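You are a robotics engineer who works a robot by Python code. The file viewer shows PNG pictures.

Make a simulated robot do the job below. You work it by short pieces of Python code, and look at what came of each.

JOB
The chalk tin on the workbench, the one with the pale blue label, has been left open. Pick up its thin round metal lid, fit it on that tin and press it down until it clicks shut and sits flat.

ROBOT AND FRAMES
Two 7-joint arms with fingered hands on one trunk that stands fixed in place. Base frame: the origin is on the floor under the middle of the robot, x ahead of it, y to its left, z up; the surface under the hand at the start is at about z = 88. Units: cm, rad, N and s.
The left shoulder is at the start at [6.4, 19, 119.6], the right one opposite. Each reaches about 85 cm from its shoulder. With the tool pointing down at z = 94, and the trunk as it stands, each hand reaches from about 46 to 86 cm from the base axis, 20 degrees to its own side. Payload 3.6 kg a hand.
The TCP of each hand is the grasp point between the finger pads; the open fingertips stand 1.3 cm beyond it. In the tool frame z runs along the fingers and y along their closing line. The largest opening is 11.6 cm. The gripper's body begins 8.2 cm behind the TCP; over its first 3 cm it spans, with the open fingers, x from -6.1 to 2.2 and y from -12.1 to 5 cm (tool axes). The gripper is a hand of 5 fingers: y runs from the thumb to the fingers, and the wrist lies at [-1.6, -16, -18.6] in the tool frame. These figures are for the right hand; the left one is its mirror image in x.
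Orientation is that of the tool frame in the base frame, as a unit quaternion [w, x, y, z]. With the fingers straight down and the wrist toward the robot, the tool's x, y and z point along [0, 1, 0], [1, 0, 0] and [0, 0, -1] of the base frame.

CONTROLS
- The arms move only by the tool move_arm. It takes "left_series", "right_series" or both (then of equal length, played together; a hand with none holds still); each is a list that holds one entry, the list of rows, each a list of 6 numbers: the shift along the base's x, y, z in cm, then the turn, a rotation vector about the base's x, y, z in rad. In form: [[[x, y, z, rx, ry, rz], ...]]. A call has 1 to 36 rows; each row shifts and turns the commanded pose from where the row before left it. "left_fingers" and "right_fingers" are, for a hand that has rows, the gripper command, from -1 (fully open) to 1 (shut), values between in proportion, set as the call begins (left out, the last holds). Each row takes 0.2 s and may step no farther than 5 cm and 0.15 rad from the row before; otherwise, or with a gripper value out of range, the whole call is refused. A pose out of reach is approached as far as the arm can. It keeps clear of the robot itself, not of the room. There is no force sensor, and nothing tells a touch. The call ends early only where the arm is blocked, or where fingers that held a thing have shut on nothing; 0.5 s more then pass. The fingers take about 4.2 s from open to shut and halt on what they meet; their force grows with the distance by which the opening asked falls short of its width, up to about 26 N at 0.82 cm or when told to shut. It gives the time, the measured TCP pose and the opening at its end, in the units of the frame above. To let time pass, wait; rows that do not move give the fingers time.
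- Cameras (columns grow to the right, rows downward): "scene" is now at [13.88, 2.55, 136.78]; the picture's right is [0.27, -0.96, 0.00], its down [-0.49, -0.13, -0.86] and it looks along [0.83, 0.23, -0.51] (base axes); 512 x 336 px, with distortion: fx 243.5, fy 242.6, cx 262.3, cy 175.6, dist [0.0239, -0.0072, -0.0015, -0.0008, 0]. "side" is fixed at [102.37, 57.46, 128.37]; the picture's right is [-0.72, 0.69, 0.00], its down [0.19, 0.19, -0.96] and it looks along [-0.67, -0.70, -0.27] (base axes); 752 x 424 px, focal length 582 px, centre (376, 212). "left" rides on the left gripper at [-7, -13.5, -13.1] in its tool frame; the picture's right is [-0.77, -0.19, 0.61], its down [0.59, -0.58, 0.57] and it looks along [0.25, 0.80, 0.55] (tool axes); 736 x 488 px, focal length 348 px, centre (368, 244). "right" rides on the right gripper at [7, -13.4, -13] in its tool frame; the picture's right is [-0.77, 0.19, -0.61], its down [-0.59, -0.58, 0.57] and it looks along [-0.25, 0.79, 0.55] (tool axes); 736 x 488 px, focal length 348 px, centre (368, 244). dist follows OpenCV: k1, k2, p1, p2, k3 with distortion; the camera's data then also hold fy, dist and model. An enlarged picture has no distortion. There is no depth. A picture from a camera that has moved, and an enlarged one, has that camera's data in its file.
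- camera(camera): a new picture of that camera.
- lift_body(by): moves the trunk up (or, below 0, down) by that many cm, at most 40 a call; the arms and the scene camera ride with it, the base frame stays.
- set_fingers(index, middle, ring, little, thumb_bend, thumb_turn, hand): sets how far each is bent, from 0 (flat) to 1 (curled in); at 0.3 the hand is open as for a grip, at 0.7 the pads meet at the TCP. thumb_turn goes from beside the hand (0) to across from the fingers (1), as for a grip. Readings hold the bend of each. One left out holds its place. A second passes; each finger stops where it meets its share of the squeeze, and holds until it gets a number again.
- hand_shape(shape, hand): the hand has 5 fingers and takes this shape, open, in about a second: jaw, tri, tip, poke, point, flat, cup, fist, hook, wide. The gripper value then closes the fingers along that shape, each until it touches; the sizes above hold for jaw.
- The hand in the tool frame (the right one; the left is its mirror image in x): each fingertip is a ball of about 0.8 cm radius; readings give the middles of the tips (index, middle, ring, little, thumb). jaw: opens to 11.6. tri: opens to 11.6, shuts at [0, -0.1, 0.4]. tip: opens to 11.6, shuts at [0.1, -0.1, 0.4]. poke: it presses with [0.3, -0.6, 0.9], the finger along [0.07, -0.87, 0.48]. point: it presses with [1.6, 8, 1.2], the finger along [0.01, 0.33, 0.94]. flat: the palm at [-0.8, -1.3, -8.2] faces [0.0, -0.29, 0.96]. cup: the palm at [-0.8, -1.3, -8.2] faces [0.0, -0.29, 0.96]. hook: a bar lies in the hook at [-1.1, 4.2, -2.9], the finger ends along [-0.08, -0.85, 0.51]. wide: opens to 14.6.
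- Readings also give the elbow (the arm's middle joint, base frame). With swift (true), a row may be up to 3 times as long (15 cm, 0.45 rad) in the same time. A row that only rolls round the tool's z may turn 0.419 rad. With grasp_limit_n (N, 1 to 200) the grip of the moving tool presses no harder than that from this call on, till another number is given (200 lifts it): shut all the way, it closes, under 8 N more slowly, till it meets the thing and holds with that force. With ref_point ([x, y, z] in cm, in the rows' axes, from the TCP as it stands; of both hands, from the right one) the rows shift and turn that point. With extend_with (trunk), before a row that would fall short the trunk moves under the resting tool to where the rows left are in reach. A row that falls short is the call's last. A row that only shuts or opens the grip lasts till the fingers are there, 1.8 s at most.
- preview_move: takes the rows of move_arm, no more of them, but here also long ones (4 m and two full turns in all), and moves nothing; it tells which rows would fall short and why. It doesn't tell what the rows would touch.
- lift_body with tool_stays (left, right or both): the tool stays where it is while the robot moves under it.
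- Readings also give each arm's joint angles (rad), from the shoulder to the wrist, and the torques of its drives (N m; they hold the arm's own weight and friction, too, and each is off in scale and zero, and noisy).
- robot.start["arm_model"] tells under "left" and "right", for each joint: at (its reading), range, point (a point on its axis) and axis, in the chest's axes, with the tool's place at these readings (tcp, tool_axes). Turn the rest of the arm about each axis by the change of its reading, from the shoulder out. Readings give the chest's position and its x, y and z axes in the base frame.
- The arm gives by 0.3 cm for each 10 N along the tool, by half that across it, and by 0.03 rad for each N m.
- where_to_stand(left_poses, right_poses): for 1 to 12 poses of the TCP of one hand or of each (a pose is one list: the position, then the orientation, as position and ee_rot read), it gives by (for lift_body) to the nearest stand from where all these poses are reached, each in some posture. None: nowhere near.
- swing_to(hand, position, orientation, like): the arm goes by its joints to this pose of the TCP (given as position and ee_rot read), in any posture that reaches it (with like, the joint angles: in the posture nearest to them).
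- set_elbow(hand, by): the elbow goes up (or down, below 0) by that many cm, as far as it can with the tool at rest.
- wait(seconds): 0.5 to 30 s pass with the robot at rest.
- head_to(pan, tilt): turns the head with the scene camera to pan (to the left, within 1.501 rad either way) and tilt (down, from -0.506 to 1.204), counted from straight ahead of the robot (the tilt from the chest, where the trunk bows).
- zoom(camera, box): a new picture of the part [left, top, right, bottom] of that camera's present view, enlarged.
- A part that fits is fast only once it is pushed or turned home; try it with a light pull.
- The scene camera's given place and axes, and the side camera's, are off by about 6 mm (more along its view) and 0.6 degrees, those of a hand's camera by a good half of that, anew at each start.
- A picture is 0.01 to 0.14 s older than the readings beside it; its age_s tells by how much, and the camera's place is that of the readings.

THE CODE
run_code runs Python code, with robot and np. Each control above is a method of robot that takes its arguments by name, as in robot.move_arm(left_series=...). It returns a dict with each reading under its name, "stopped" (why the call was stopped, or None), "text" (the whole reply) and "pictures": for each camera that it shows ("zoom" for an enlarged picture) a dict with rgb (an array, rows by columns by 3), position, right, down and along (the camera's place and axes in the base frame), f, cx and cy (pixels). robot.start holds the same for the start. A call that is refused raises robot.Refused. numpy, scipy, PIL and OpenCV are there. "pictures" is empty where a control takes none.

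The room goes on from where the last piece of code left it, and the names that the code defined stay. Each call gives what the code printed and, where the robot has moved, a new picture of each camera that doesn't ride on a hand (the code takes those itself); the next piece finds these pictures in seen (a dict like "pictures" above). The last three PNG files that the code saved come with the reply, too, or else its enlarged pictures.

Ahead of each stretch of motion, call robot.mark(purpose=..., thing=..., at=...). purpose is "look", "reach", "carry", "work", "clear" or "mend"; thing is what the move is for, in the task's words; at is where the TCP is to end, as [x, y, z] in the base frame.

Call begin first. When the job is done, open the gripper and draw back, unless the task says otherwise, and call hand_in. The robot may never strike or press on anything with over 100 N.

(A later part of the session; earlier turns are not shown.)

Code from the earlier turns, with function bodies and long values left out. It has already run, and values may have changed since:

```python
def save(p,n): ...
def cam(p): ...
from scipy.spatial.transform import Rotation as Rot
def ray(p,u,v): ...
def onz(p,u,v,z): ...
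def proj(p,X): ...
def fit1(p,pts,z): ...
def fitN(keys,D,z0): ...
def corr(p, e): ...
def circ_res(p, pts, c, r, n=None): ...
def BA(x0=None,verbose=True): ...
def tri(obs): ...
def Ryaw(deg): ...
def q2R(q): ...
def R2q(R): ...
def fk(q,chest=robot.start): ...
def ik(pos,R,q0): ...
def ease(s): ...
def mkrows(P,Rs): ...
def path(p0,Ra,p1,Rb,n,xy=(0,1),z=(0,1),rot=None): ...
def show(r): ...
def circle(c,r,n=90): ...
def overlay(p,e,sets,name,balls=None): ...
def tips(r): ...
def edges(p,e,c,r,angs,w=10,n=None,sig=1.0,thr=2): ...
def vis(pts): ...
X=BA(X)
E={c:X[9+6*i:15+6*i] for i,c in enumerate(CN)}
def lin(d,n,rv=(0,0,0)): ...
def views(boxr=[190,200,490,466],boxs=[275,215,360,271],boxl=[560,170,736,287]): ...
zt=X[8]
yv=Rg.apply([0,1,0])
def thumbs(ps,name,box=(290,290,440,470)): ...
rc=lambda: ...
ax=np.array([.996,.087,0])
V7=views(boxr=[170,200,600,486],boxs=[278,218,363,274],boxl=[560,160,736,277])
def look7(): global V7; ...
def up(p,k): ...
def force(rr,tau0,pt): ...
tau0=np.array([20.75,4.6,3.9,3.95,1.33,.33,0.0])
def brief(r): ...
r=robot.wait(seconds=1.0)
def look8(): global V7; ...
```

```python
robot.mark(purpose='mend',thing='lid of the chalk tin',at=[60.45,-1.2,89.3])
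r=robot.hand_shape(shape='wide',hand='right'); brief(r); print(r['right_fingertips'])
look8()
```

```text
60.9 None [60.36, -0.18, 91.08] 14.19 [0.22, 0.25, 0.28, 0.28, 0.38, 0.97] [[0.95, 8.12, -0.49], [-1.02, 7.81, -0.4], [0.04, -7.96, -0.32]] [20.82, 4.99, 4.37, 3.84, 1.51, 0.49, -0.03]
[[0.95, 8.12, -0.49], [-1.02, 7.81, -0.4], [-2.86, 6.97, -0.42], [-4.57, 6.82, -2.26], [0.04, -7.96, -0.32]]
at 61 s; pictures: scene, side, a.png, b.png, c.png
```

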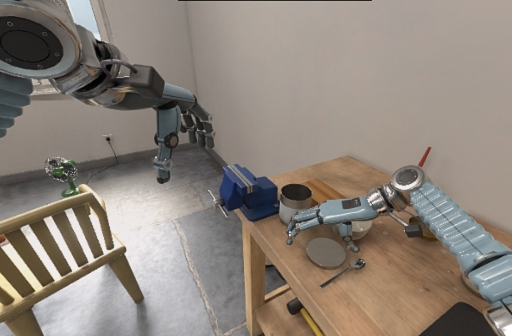

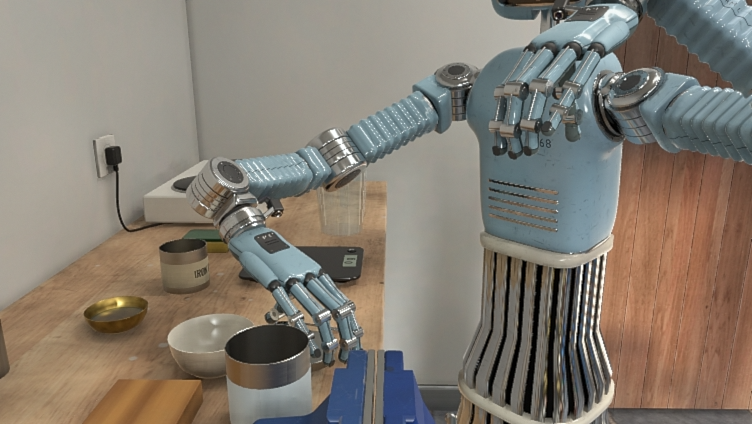

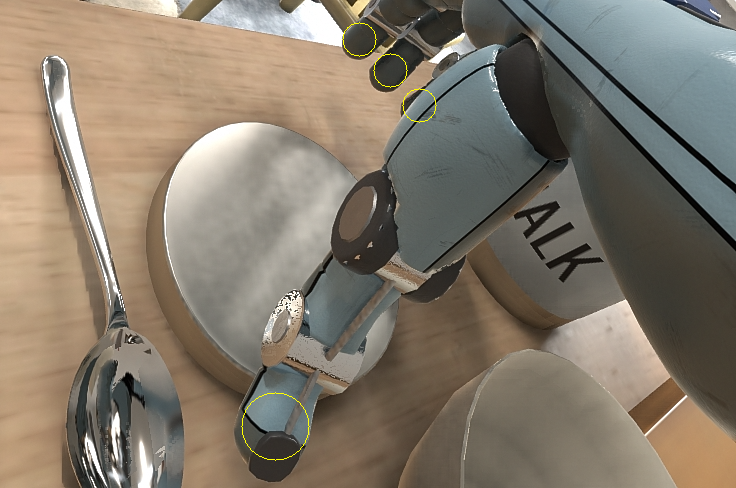

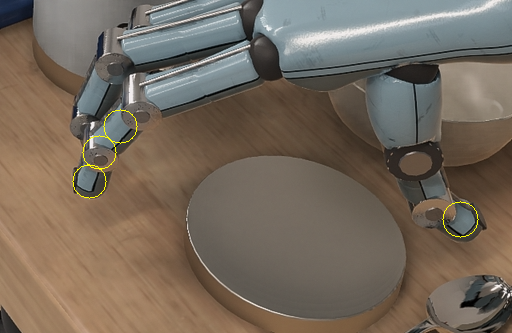

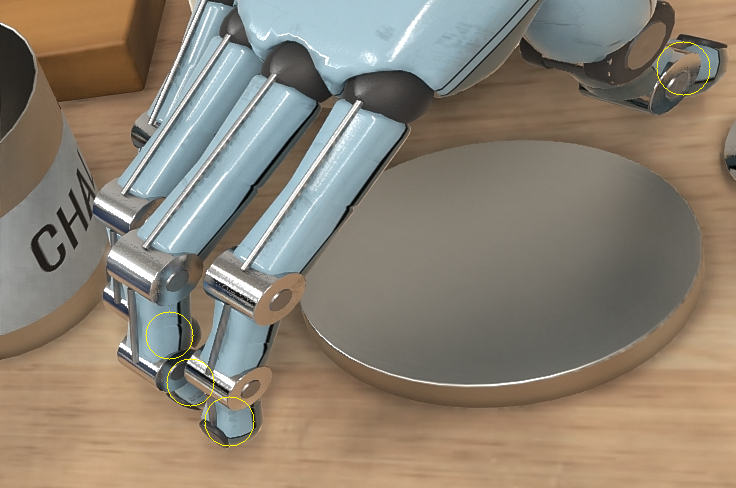

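```python
r=robot.move_arm(right_series=[[[0]*6]],right_fingers=1-2*9.5/14.6,grasp_limit_n=200); brief(r)
r=robot.wait(seconds=0.6); brief(r); print(r['right_fingertips'])
look8()
```

```text
62.2 None [60.37, -0.19, 91.08] 9.63 [0.37, 0.37, 0.37, 0.38, 0.36, 0.98] [[0.94, 5.51, 0.55], [-1.05, 5.64, 0.33], [-0.01, -5.72, 0.59]] [20.99, 4.7, 3.99, 3.65, 1.4, 0.38, 0.04]
62.8 None [60.37, -0.18, 91.08] 9.51 [0.37, 0.37, 0.37, 0.38, 0.38, 0.98] [[0.94, 5.51, 0.55], [-1.05, 5.64, 0.33], [-0.01, -5.73, 0.44]] [21.08, 4.29, 4.58, 3.64, 1.44, 0.44, 0.05]
[[0.94, 5.51, 0.55], [-1.05, 5.64, 0.33], [-2.75, 5.57, -0.04], [-4.33, 5.82, -1.57], [-0.01, -5.73, 0.44]]
at 63 s; pictures: scene, side, a.png, b.png, c.png
```

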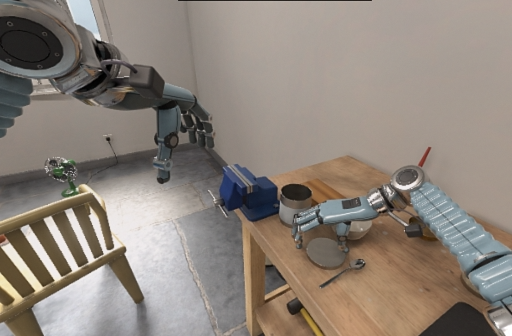

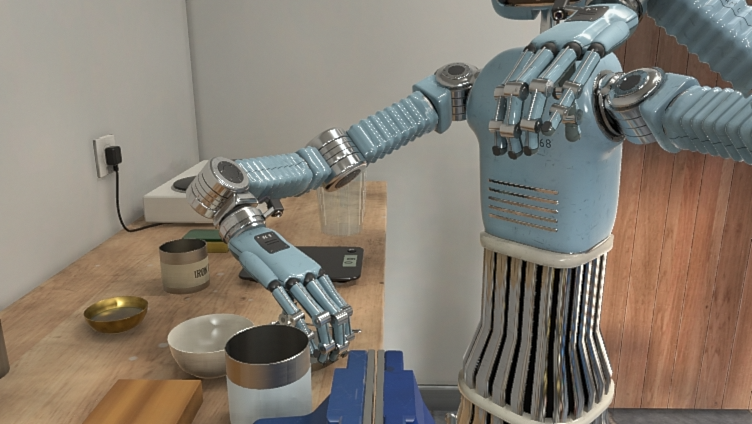

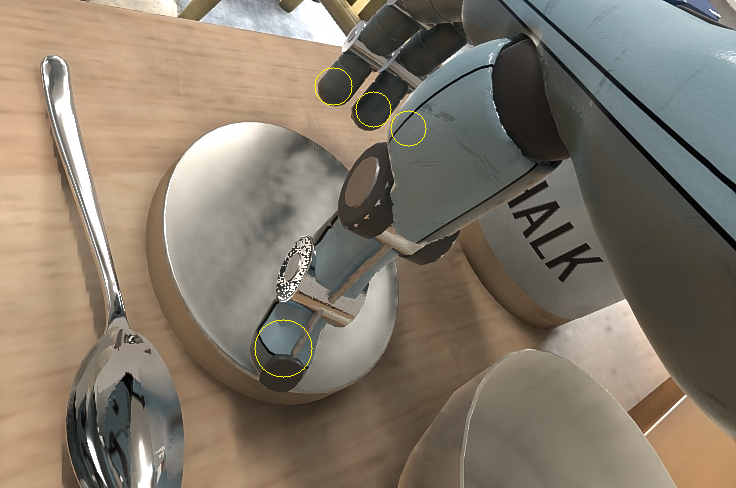

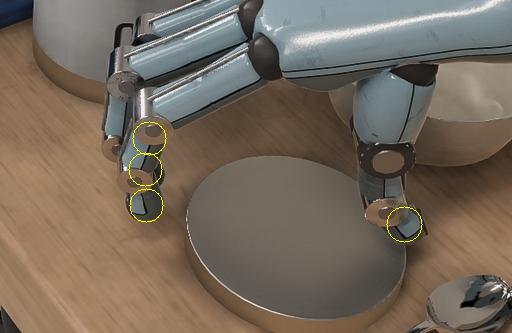

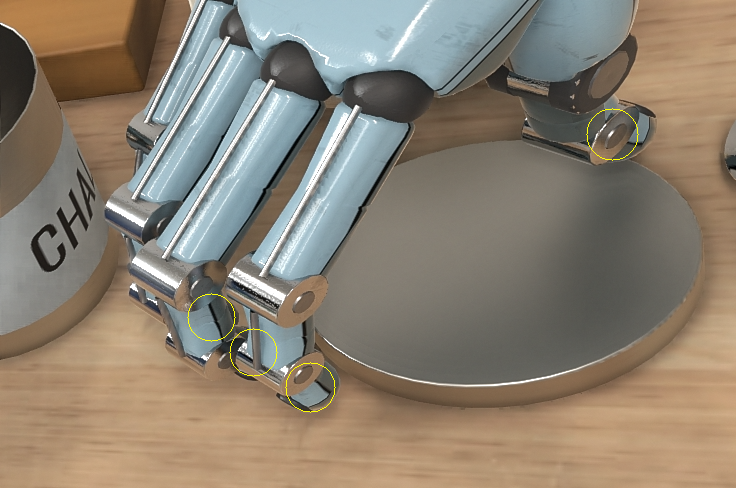

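```python
P8={'right':[(164,220),(172,175),(200,137),(250,122),(300,136),(345,168),(397,300),(385,345),(350,382),(230,358),(185,295)],
'left':[(350,195),(420,158),(500,142),(660,185),(701,245),(680,305),(600,362),(490,385),(400,375)],
'scene':[(187,215),(205,178),(270,156),(340,172),(406,250),(390,295),(330,319),(260,308),(205,268)]}
cs=[fit1(corr(V7[k],E[k]),P8[k],zt+X[3]) for k in P8]; print(cs)
lid=np.mean([c[0][:2] for c in cs],0); print(lid)
g=np.r_[lid,89.33]+0.45*yv
robot.mark(purpose='mend',thing='lid of the chalk tin',at=[*map(float,g)])
r=robot.hand_shape(shape='tri',hand='right'); brief(r)
d=g-np.array(r['right_position'])
r=robot.move_arm(right_series=[lin([d[0],d[1],0],4)+lin([0,0,d[2]],5)],right_fingers=-0.885); brief(r)
look7()
```

```text
[(array([60.48 , -1.429,  4.743]), np.float64(0.03559141997658751)), (array([60.487, -1.39 ,  4.75 ]), np.float64(0.05532501496879597)), (array([60.457, -1.375,  4.8  ]), np.float64(0.02111329652200075))]
[60.475 -1.398]
63.7 None [60.37, -0.19, 91.09] 10.62 [0.3, 0.3, 0.93, 0.93, 0.37, 0.98] [[1.02, 6.48, 0.41], [-0.92, 6.59, 0.5], [0.04, -6.71, 0.35]] [20.58, 4.9, 4.33, 3.82, 1.37, 0.38, -0.02]
65.8 None [60.37, -0.94, 89.18] 10.97 [0.32, 0.32, 0.95, 0.96, 0.01, 0.98] [[1.0, 6.2, 0.47], [-1.06, 6.3, 0.48], [-0.07, -6.46, 0.38]] [20.7, 5.3, 3.82, 4.36, 1.28, 0.4, 0.01]
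[[58.828  5.152 88.762]
 [60.871  5.432 88.749]
 [63.211 -3.461 94.244]
 [64.354 -3.539 95.24 ]
 [61.007 -7.366 88.748]]
at 66 s; pictures: scene, side, a.png, b.png, c.png
```

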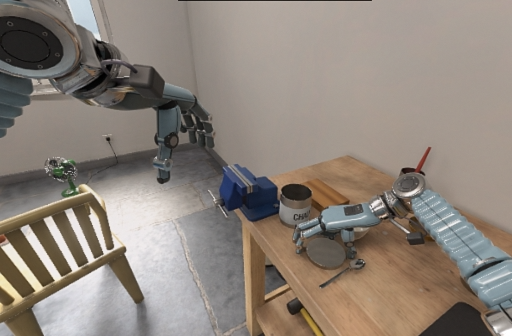

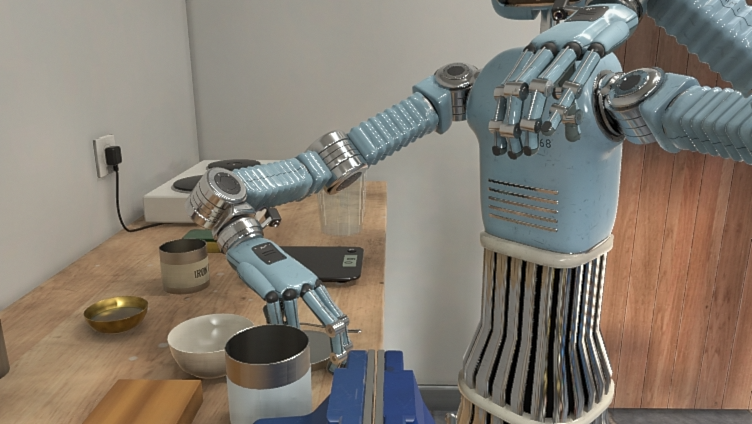

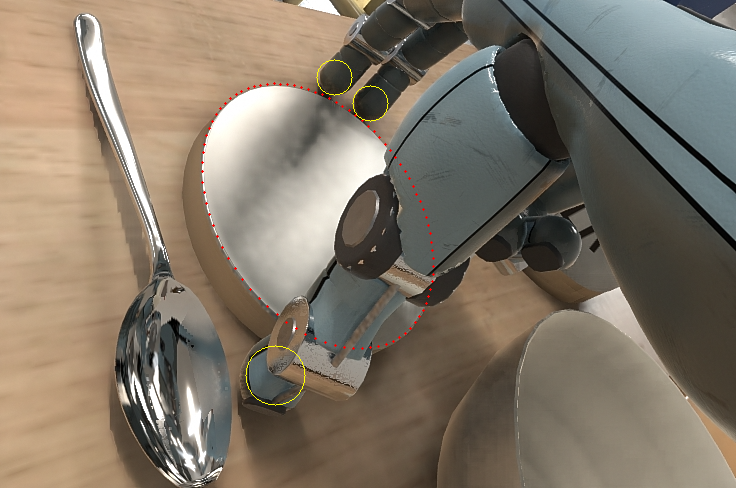

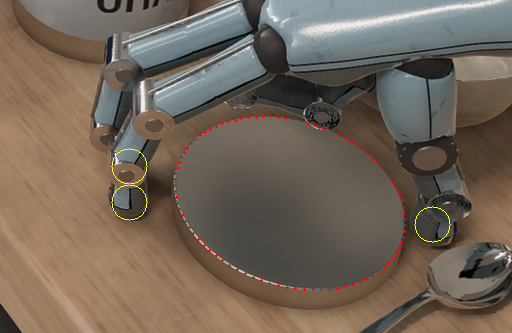

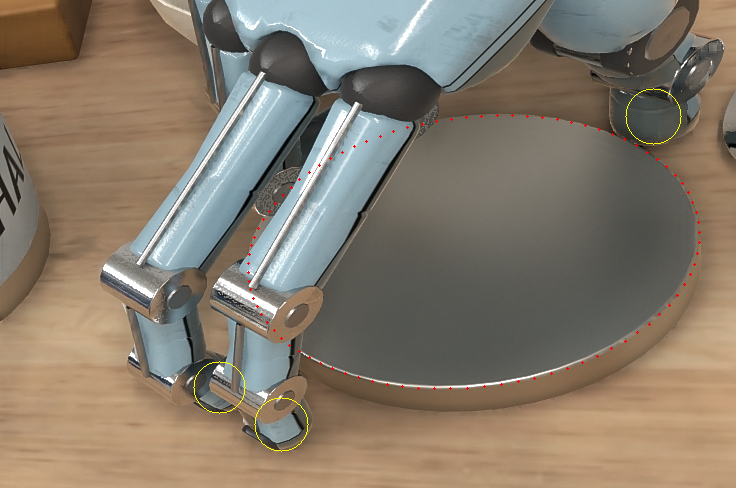

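```python
a=0.012
r=robot.move_arm(right_series=[[[0.04,0.1,float(6.4*a+0.07),*map(float,ax*a)],[0]*6]]); brief(r)
r=robot.set_fingers(index=0.45,middle=0.45,hand='right'); brief(r)
r=robot.wait(seconds=0.8); brief(r)
look7()
```

```text
66.3 None [60.48, -0.85, 89.28] 10.97 [0.32, 0.32, 0.95, 0.96, 0.01, 0.98] [[1.0, 6.2, 0.47], [-1.06, 6.3, 0.48], [-0.07, -6.46, 0.38]] [21.3, 4.42, 3.77, 3.79, 1.32, 0.33, 0.03]
67.6 None [60.33, -0.67, 89.59] 9.7 [0.44, 0.45, 0.95, 0.96, 0.37, 0.98] [[0.86, 4.58, 0.53], [-0.93, 4.33, 0.35], [0.02, -6.77, 0.24]] [19.79, 5.4, 2.96, 3.25, 0.89, 0.32, 0.04]
68.4 None [60.33, -0.7, 89.58] 9.69 [0.44, 0.45, 0.95, 0.96, 0.37, 0.98] [[0.87, 4.57, 0.43], [-0.83, 4.4, 0.33], [0.02, -6.77, 0.24]] [19.45, 4.93, 3.31, 3.15, 0.97, 0.26, -0.06]
[[59.059  3.781 89.22 ]
 [60.768  3.76  89.308]
 [63.193 -3.25  94.617]
 [64.34  -3.334 95.608]
 [60.903 -7.442 89.244]]
at 68 s; pictures: scene, side, a.png, b.png, c.png
```

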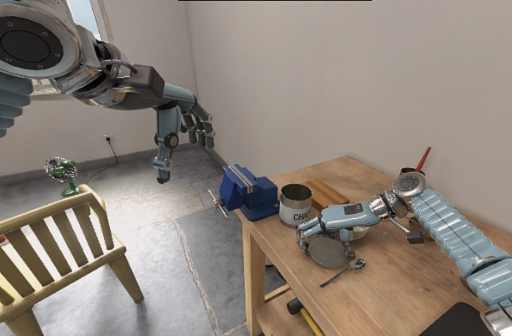

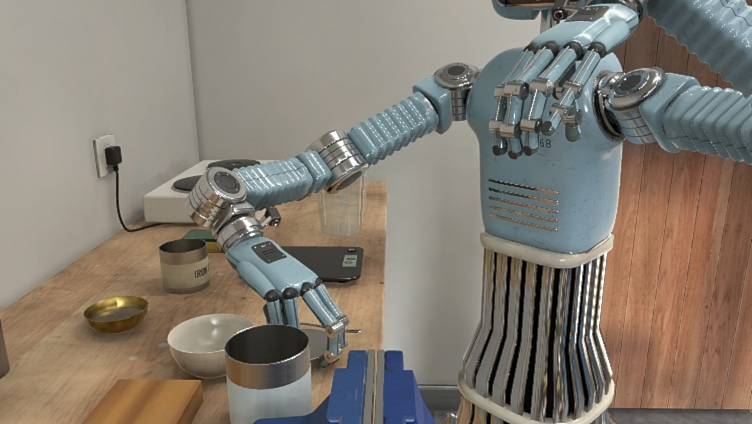

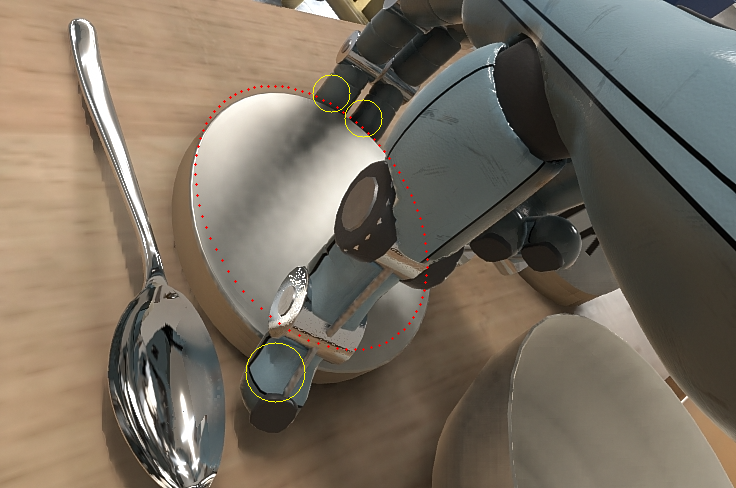

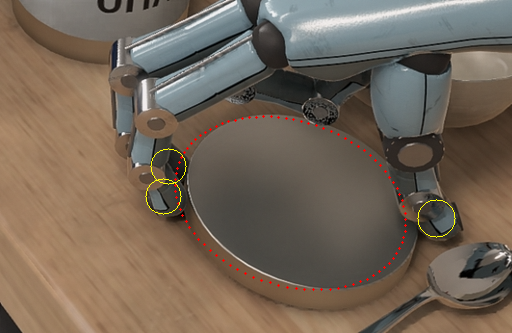

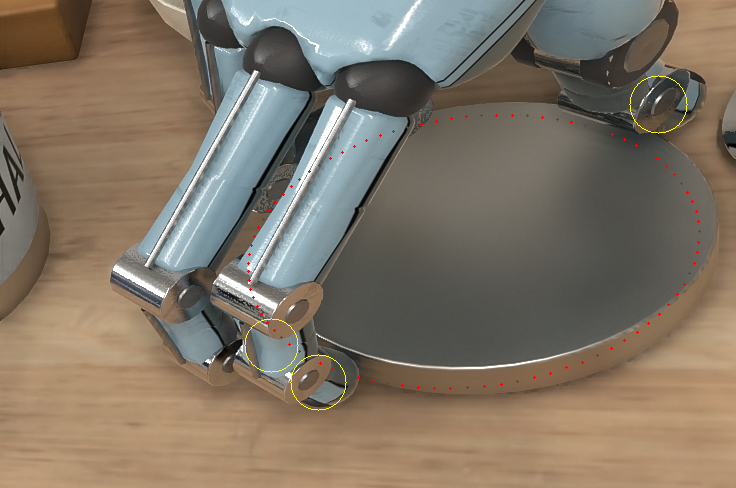

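```python
robot.mark(purpose='mend',thing='lid of the chalk tin',at=[60.33,-0.7,89.5])
r=robot.set_fingers(index=0.2,middle=0.2,hand='right'); brief(r)
r=robot.set_fingers(thumb_bend=0.53,hand='right'); brief(r)
r=robot.wait(seconds=1.0); brief(r)
look8()
```

```text
69.6 None [60.54, -0.92, 89.47] 12.48 [0.27, 0.27, 0.95, 0.96, 0.37, 0.98] [[0.95, 7.29, -0.09], [-1.05, 7.34, 0.08], [0.02, -6.77, 0.24]] [21.29, 4.52, 3.88, 3.47, 1.36, 0.38, -0.13]
70.9 None [60.44, -0.89, 89.62] 11.98 [0.2, 0.2, 0.95, 0.96, 0.25, 0.98] [[0.99, 8.44, -0.5], [-1.02, 8.94, 0.13], [0.14, -4.98, 0.68]] [19.2, 3.5, 2.81, 3.37, 1.27, 0.27, -0.05]
71.9 None [60.45, -0.87, 89.62] 11.97 [0.2, 0.2, 0.95, 0.96, 0.25, 0.98] [[0.99, 8.44, -0.5], [-1.08, 8.92, 0.01], [0.14, -4.98, 0.68]] [18.96, 3.28, 2.98, 3.74, 1.3, 0.35, -0.05]
at 72 s; pictures: scene, side, a.png, b.png, c.png
```

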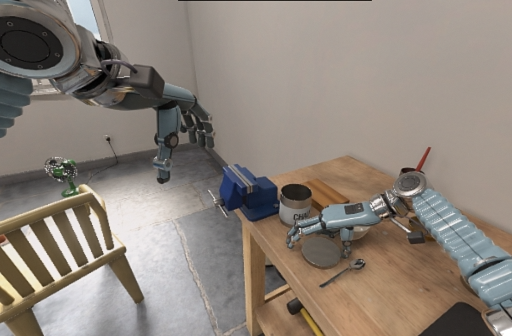

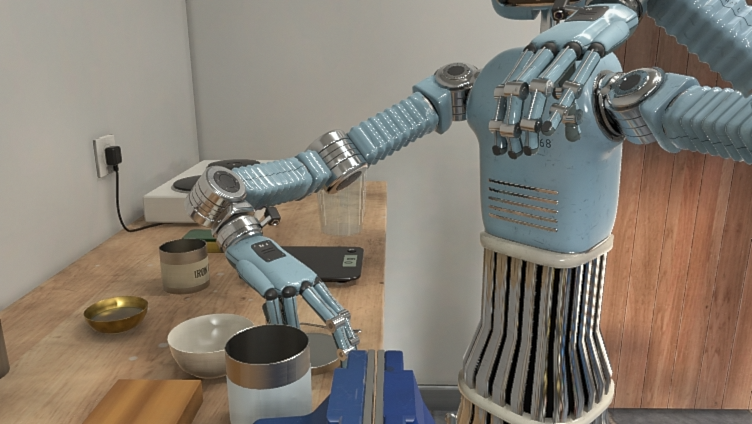

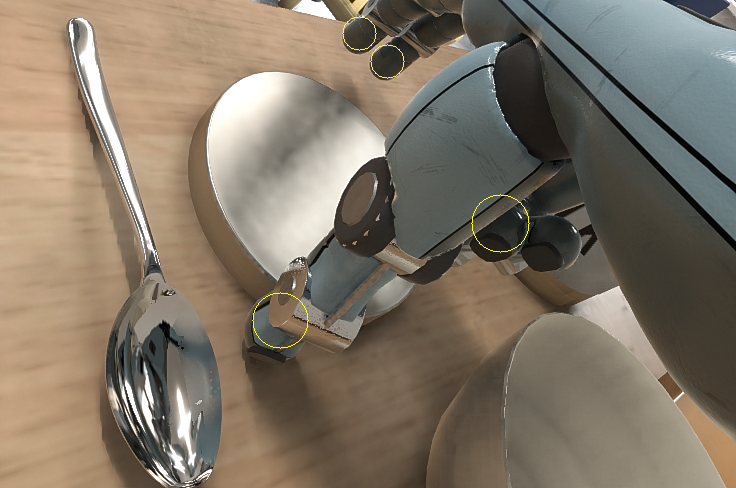

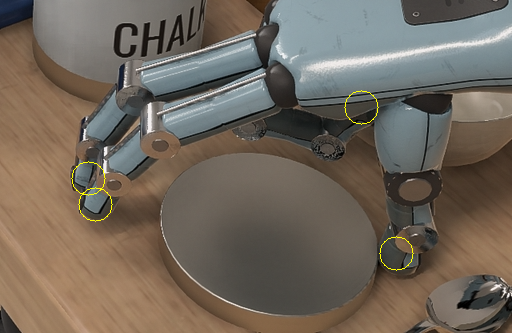

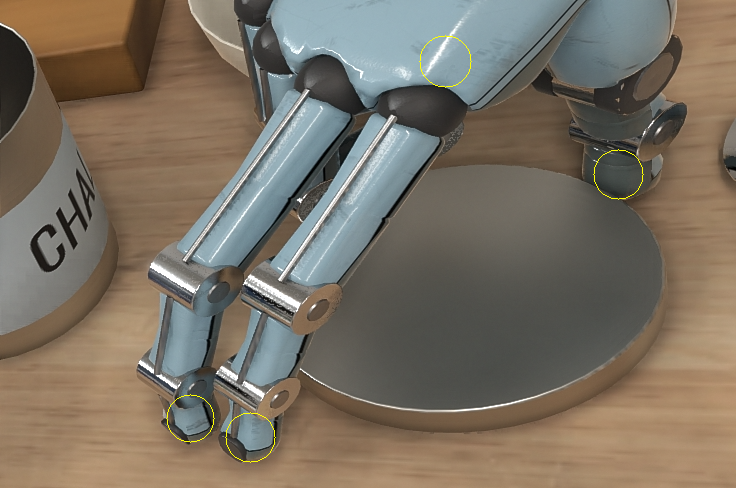

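```python
print(force(r,tau0,tips(r)[4]),r['right_ee_rot'])
a=-0.026
r=robot.move_arm(right_series=[[[0,0,float(5.0*a/2),*map(float,ax*a/2)]]*2]); brief(r)
r=robot.set_fingers(index=0.36,middle=0.36,hand='right'); brief(r)
r=robot.wait(seconds=1.0); brief(r)
print(tips(r),force(r,tau0,tips(r)[4]))
look8()
```

```text
[ 0.297 -1.873  3.542] [0.0, -0.044, 0.999, 0.008]
72.5 None [60.56, -0.77, 89.45] 11.9 [0.2, 0.2, 0.95, 0.96, 0.22, 0.98] [[0.99, 8.44, -0.5], [-1.08, 8.92, 0.01], [0.13, -4.93, 0.72]] [17.73, 4.26, 2.65, 3.24, 0.98, 0.59, -0.09]
73.7 None [60.45, -0.64, 89.59] 9.56 [0.33, 0.3, 0.95, 0.96, 0.17, 0.98] [[0.88, 6.1, 0.4], [-0.97, 6.61, 0.71], [0.13, -4.93, 0.72]] [17.42, 5.04, 2.65, 2.14, 0.24, 0.18, -0.12]
74.7 None [60.48, -0.73, 89.47] 9.44 [0.36, 0.34, 0.95, 0.96, 0.37, 0.98] [[0.88, 5.77, 0.56], [-1.06, 6.15, 0.67], [0.11, -5.19, 0.66]] [18.11, 5.29, 2.31, 2.83, 0.46, 0.26, -0.04]
[[59.085  4.936 88.899]
 [60.983  5.489 88.788]
 [63.314 -3.195 94.565]
 [64.454 -3.261 95.565]
 [60.837 -5.91  88.82 ]] [-0.353  1.613  4.93 ]
at 75 s; pictures: scene, side, a.png, b.png, c.png
```

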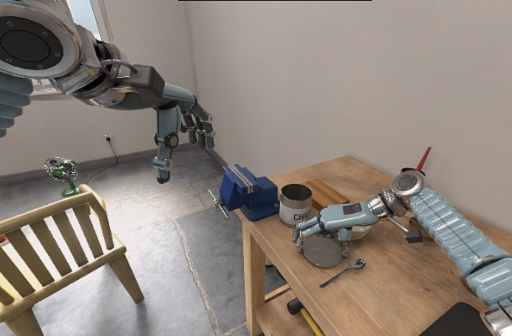

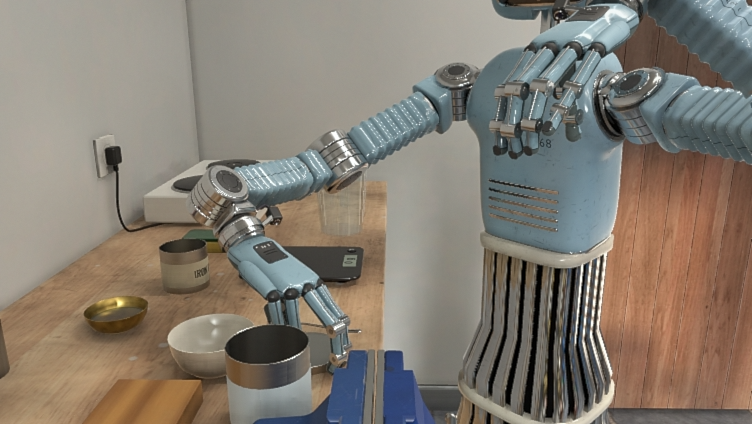

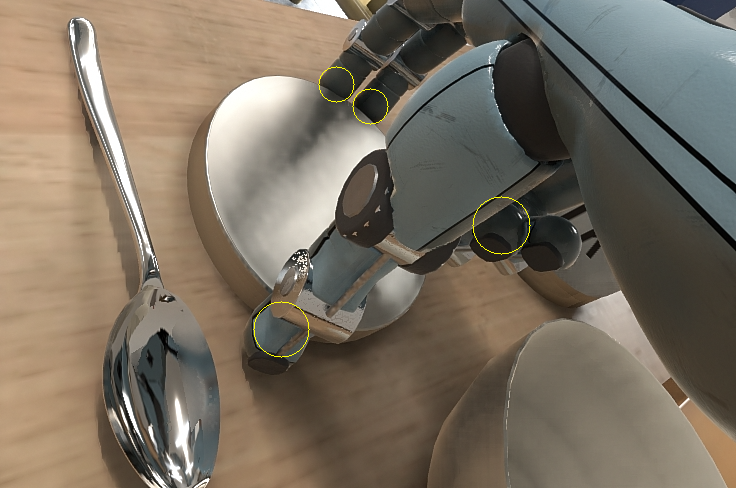

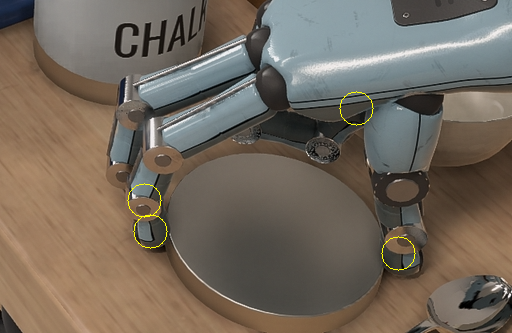

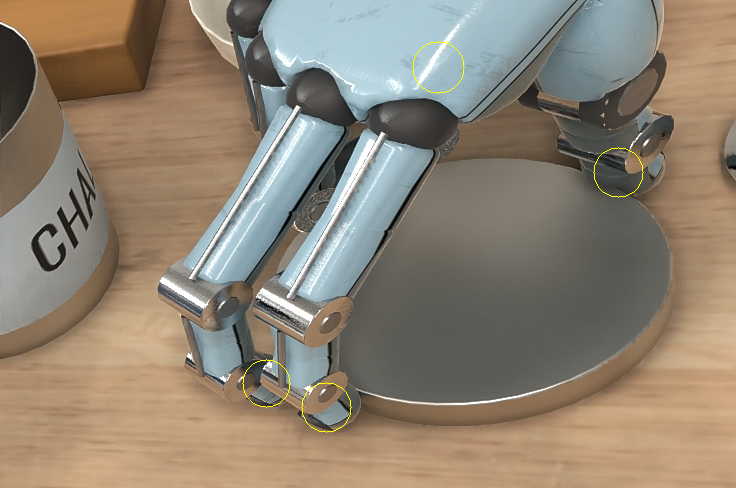

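```python
robot.mark(purpose='carry',thing='lid of the chalk tin',at=[60.5,-0.8,90.5])
rg_=r
r=robot.move_arm(right_series=[[[0,0,z,0,0,0] for z in (.1,.1,.1,.1,.1,.15,.2,.25,.2,.1)]]); brief(r)
print(tips(r),force(r,tau0,tips(r)[4]))
look8()
```

```text
77.2 None [60.53, -0.79, 90.74] 8.85 [0.35, 0.36, 0.95, 0.96, 0.37, 0.98] [[0.89, 5.75, 0.56], [-1.03, 5.73, 0.29], [0.14, -4.49, 0.66]] [21.24, 4.32, 3.89, 3.08, 1.32, 0.42, 0.0]
[[59.137  4.856 90.148]
 [61.052  5.006 90.414]
 [63.368 -3.24  95.84 ]
 [64.51  -3.304 96.839]
 [60.784 -5.279 90.107]] [-0.349 -0.219  0.387]
at 77 s; pictures: scene, side, a.png, b.png, c.png
```

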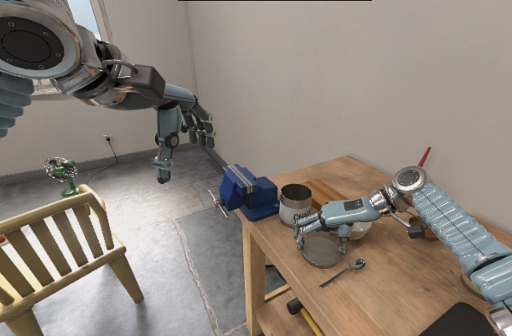

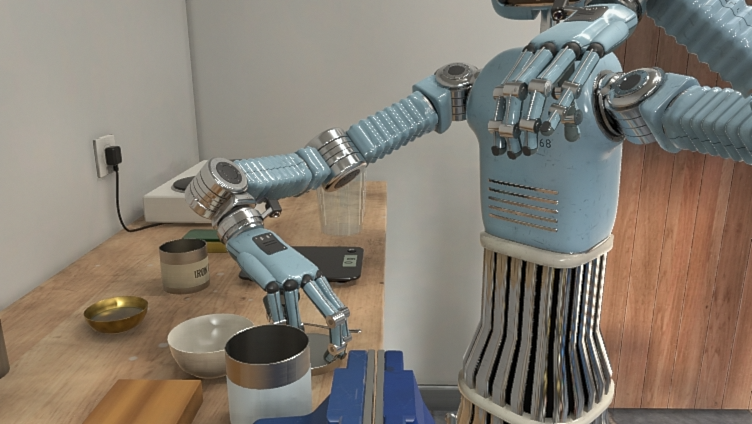

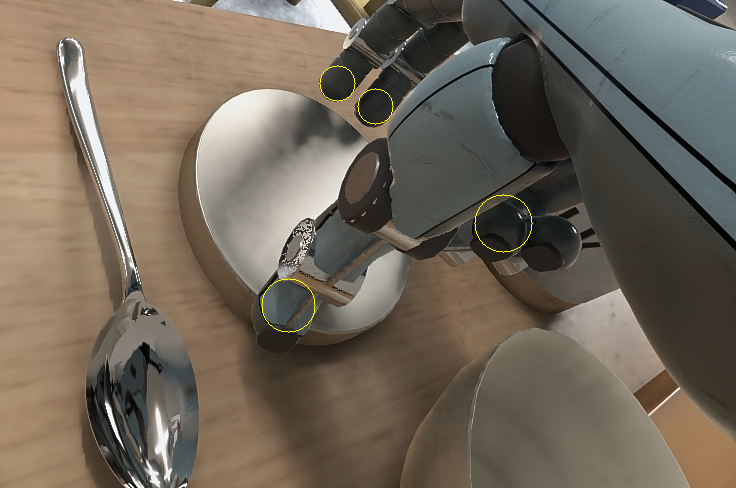

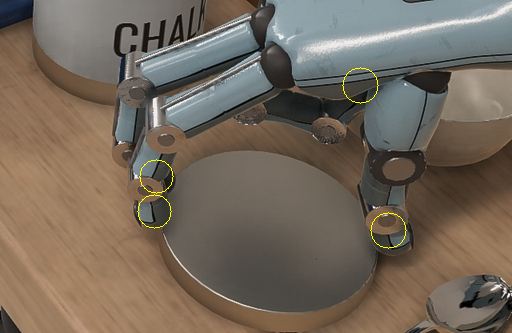

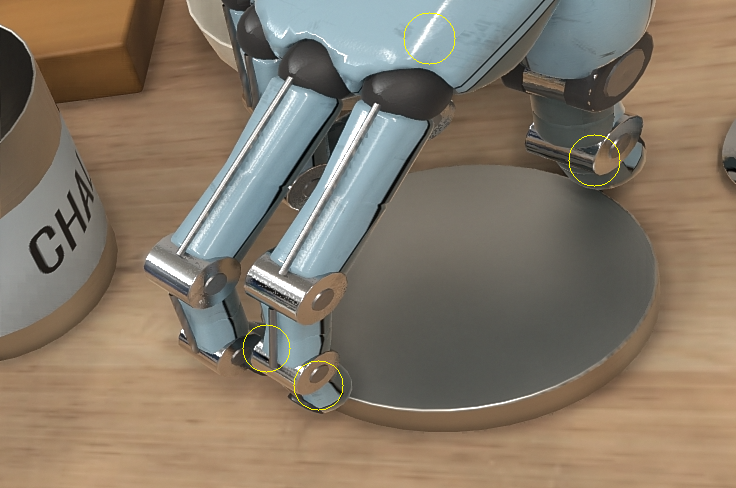

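```python
robot.mark(purpose='mend',thing='lid of the chalk tin',at=[60.5,-2.0,91.4])
r=robot.move_arm(right_series=[lin([0,-0.8,0.8],4)]); brief(r)
r=robot.set_fingers(index=0.22,middle=0.24,thumb_bend=0.57,hand='right'); brief(r)
r=robot.wait(seconds=1.5); brief(r)
look8()
```

```text
78.3 None [60.5, -1.6, 91.53] 8.76 [0.36, 0.36, 0.95, 0.96, 0.37, 0.98] [[0.91, 5.77, 0.49], [-1.03, 5.73, 0.29], [0.14, -4.49, 0.66]] [21.64, 4.96, 3.88, 3.76, 1.42, 0.29, -0.11]
79.6 None [60.5, -1.59, 91.52] 8.95 [0.23, 0.26, 0.95, 0.96, 0.0, 0.98] [[0.99, 7.86, -0.14], [-1.04, 7.51, 0.21], [0.42, -2.54, 0.58]] [20.74, 4.73, 4.35, 3.82, 1.34, 0.35, 0.0]
81.1 None [60.5, -1.6, 91.52] 8.44 [0.22, 0.24, 0.95, 0.96, 0.28, 0.98] [[1.06, 8.15, -0.23], [-0.97, 7.99, 0.31], [0.48, -1.84, 0.42]] [20.92, 4.93, 4.13, 3.57, 1.33, 0.44, -0.02]
at 81 s; pictures: scene, side, a.png, b.png, c.png
```

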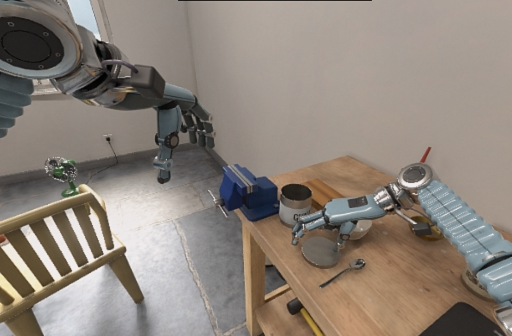

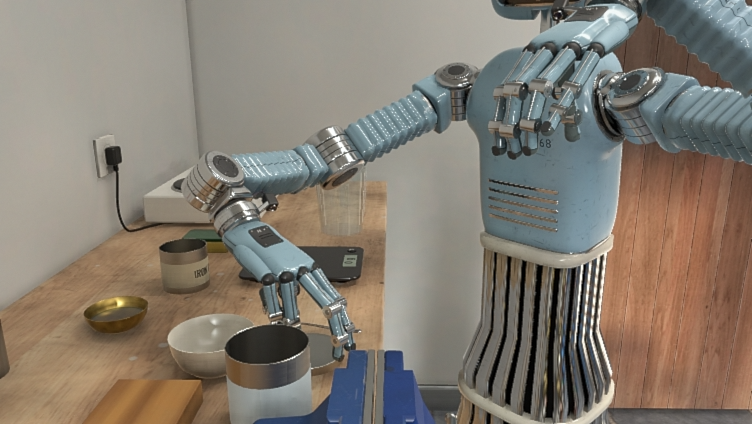

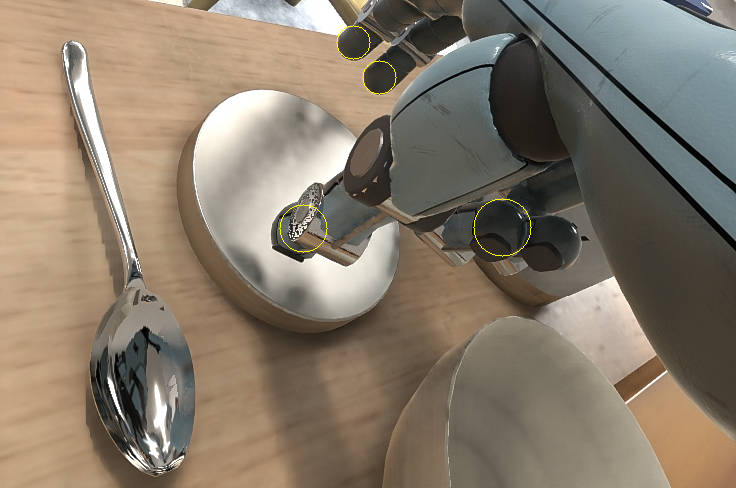

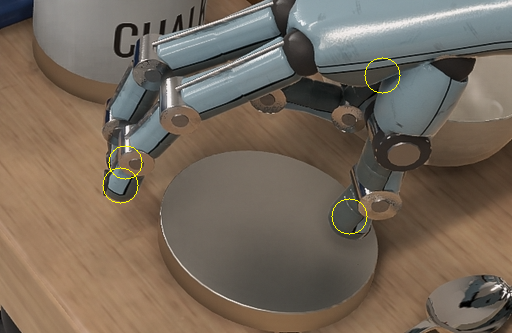

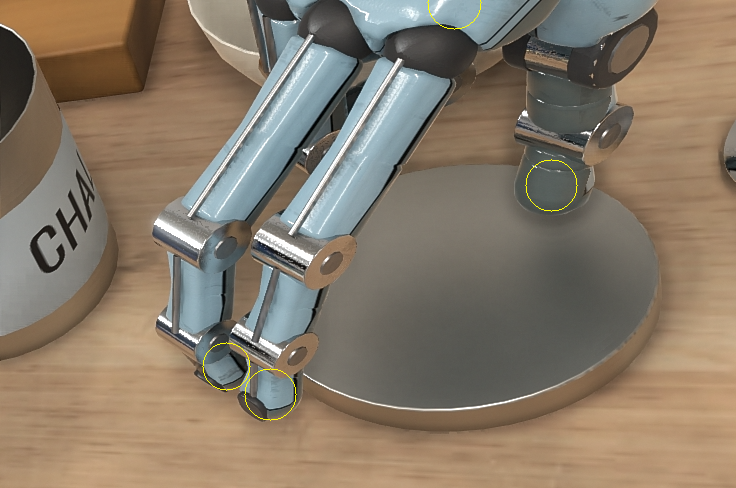

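```python
r=robot.set_fingers(thumb_bend=0.45,hand='right'); brief(r)
r=robot.wait(seconds=0.8); brief(r)
look8()
```

```text
82.0 None [60.5, -1.59, 91.52] 10.08 [0.22, 0.24, 0.95, 0.96, 0.36, 0.98] [[1.06, 8.15, -0.23], [-0.97, 7.99, 0.31], [0.27, -3.39, 0.78]] [21.13, 4.41, 4.11, 3.47, 1.41, 0.42, -0.01]
82.8 None [60.5, -1.6, 91.52] 9.98 [0.22, 0.24, 0.95, 0.96, 0.36, 0.98] [[1.06, 8.15, -0.23], [-0.97, 7.99, 0.31], [0.29, -3.27, 0.79]] [20.92, 4.86, 4.19, 3.79, 1.35, 0.4, 0.04]
at 83 s; pictures: scene, side, a.png, b.png, c.png
```

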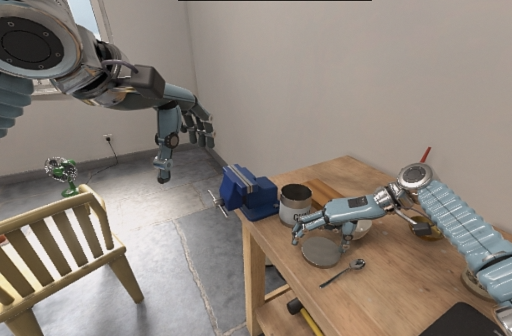

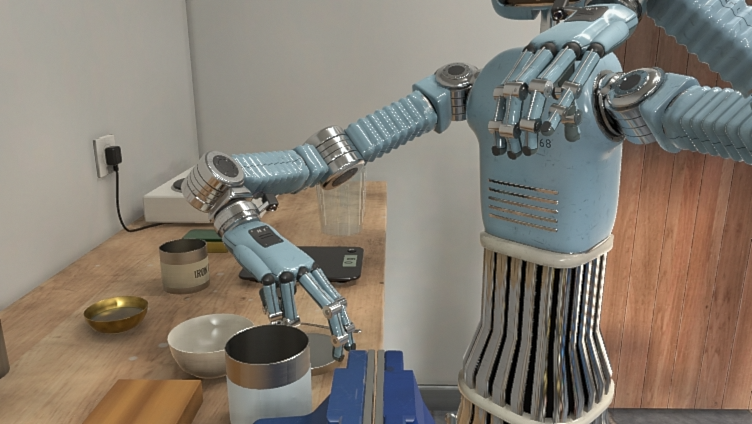

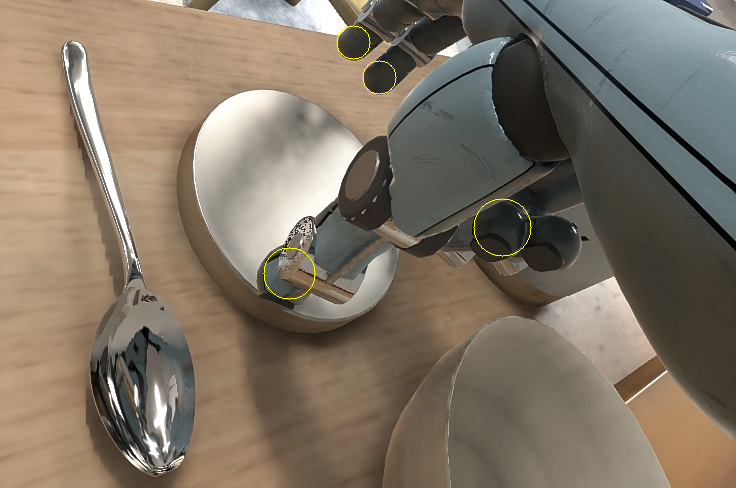

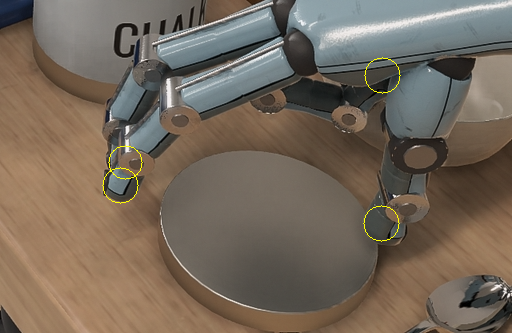

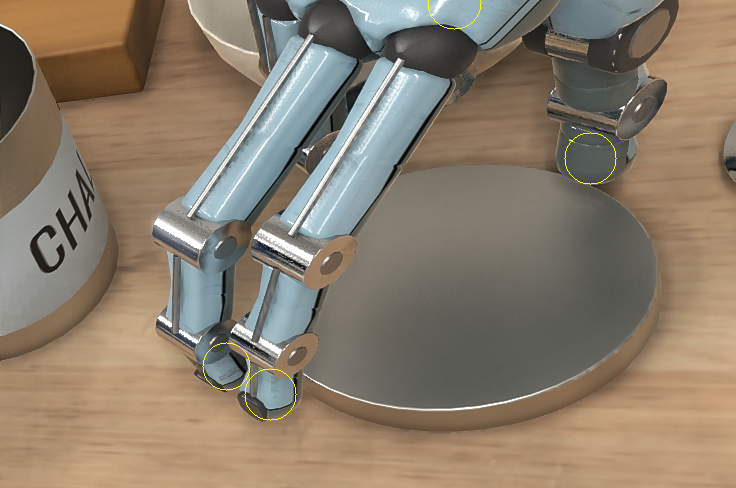

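```python
C={k:corr(V7[k],E[k]) for k in V7}
def tool(Pw,r): return q2R(r['right_ee_rot']).inv().apply(Pw-np.array(r['right_position']))
for nm,o in {'MCP':[('right',361,178),('scene',417,157),('left',650,32)],'IP':[('right',299,243),('scene',408,209),('left',646,107)],'iPIP':[('scene',179,120),('left',336,264)],'iDIP':[('scene',133,162),('left',299,356)]}.items():
    print(nm,tool(tri([(C[k],u,v) for k,u,v in o]),r), tool(tri([(C[k],u,v) for k,u,v in o[-2:]]),r))
def onx(u,v,x):
    o=tool(np.array(C['right']['position']),r); d=q2R(r['right_ee_rot']).inv().apply(ray(C['right'],u,v)); return o+d*(x-o[0])/d[0]
xi=tool(tri([(C['right'],299,243),(C['scene'],408,209),(C['left'],646,107)]),r)[0]-0.29
for nm,m,i,t in [('A',(359,219),(287.5,330),(0,-6.76,.41)),('C',(358,218),(287,330),(0,-6.25,.38)),('B',(358,217),(285,323),(0,-6.77,.37)),('E',(358,199),(289,291),(0,-6.36,.31)),('D',(362,192),(293,272),(0,-5.56,.58)),('F',(367,162),(303,238),(0,-4.53,.52)),('n',(360,190),(288,283),(.11,-5.19,.66)),('o',(361,180),(296,243),(.14,-4.49,.66)),('p',(361,178),(299,243),(.29,-3.27,.79)),('r',(366,156),(306,208),(.48,-1.84,.42))]:
    I=onx(*i,xi+t[0]); M=onx(*m,xi+.2+t[0]*.7)
    print(nm,M,I,'prox',np.degrees(np.arctan2(M[1]-I[1],I[2]-M[2])).round(),'dist',np.degrees(np.arctan2(I[1]-t[1],t[2]-I[2])).round(),np.hypot(I[1]-t[1],t[2]-I[2]).round(2))
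P8={'right':[(193,170),(205,118),(258,90),(310,102),(355,135),(398,250),(383,297),(330,319),(275,305),(220,245)],
'left':[(380,190),(440,170),(500,165),(600,185),(658,265),(630,335),(560,385),(445,409),(360,396),(315,373)],
'scene':[(161,212),(180,172),(245,151),(315,166),(365,208),(372,282),(305,312),(235,300),(178,260)]}
cs=[fit1(C[k],P8[k],zt+X[3]) for k in P8]; print(cs)
lid=np.mean([c[0][:2] for c in cs],0); print(lid)
```

```text
MCP [ 1.749 -3.864 -4.601] [ 1.938 -3.74  -4.837]
IP [ 1.385 -3.969 -1.387] [ 1.405 -3.979 -1.365]
iPIP [ 2.394  5.962 -5.599] [ 2.394  5.962 -5.599]
iDIP [ 2.282  7.659 -2.892] [ 2.282  7.659 -2.892]
A [ 1.295 -4.609 -4.118] [ 1.095 -6.514 -1.679] prox 38.0 dist 7.0 2.1
C [ 1.295 -4.547 -4.064] [ 1.095 -6.504 -1.654] prox 39.0 dist -7.0 2.05
B [ 1.295 -4.511 -4.055] [ 1.095 -6.245 -1.452] prox 34.0 dist 16.0 1.9
E [ 1.295 -3.815 -3.879] [ 1.095 -5.224 -1.169] prox 27.0 dist 38.0 1.87
D [ 1.295 -3.648 -3.997] [ 1.095 -4.594 -1.078] prox 18.0 dist 30.0 1.92
F [ 1.295 -2.497 -3.93 ] [ 1.095 -3.44  -1.076] prox 18.0 dist 34.0 1.93
n [ 1.372 -3.643 -4.009] [ 1.205 -5.062 -1.204] prox 27.0 dist 4.0 1.87
o [ 1.393 -3.29  -3.987] [ 1.235 -3.683 -1.024] prox 8.0 dist 26.0 1.87
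p [ 1.498 -3.401 -4.14 ] [ 1.385 -4.04  -1.521] prox 14.0 dist -18.0 2.44
r [ 1.631 -2.855 -4.369] [ 1.575 -3.021 -1.699] prox 4.0 dist -29.0 2.43
[(array([60.519, -0.199,  4.77 ]), np.float64(0.052713171128103344)), (array([60.386, -0.327,  4.685]), np.float64(0.0777466183584597)), (array([60.525, -0.256,  4.81 ]), np.float64(0.06109000956986972))]
[60.477 -0.261]
at 83 s; pictures: none, as the robot has not moved
```

```python
def Rgrasp(yaw,rho,pi_):
    g=np.array([np.tan(np.radians(rho)),np.tan(np.radians(pi_)),1]); g/=np.linalg.norm(g)
    v=np.cross(g,[0,0,1]); Q=Rot.from_rotvec(v/np.linalg.norm(v)*np.arccos(g[2]))
    return Ryaw(yaw)*Q
def grasp_pos(Rg,r,zlow):
    T=Rg.apply(np.array(r['right_fingertips'])[[0,1,4]])
    f=(T[0]+T[1])/2; u=(f-T[2])[:2]; u/=np.linalg.norm(u)
    c=((T[2][:2]+5.65*u)+(f[:2]-5.52*u))/2
    return np.r_[lid-c,zlow-T[:,2].min()]
Rg=Rgrasp(95,14,4.0)
robot.mark(purpose='mend',thing='lid of the chalk tin',at=[*map(float,grasp_pos(Rg,r,88.8))])
r=robot.set_fingers(index=0.18,middle=0.205,hand='right'); brief(r)
g=grasp_pos(Rg,r,90.3); print(g)
rows=lin(g-np.array(r['right_position']),6,(Rg*q2R(r['right_ee_rot']).inv()).as_rotvec())
r=robot.move_arm(right_series=[rows],grasp_limit_n=10); brief(r); print(tips(r))
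look7()
```

```text
83.7 None [60.5, -1.59, 91.52] 10.8 [0.18, 0.2, 0.95, 0.96, 0.36, 0.98] [[0.96, 8.8, -0.67], [-1.01, 8.87, -0.05], [0.29, -3.27, 0.79]] [20.85, 4.75, 4.25, 3.9, 1.36, 0.42, -0.04]
[60.776 -3.071 90.913]
85.2 None [60.82, -3.28, 90.93] 10.51 [0.18, 0.2, 0.95, 0.96, 0.36, 0.98] [[0.96, 8.8, -0.67], [-1.01, 8.87, -0.05], [0.31, -3.09, 0.78]] [19.54, 4.77, 5.37, 3.03, 1.13, 0.69, 0.01]
[[59.054  5.419 90.79 ]
 [61.104  5.639 90.653]
 [62.31  -5.532 96.655]
 [63.174 -5.556 97.904]
 [60.946 -6.416 90.297]]
[[59.054  5.419 90.79 ]
 [61.104  5.639 90.653]
 [62.31  -5.532 96.655]
 [63.174 -5.556 97.904]
 [60.946 -6.416 90.297]]
at 85 s; pictures: scene, side, a.png, b.png, c.png
```

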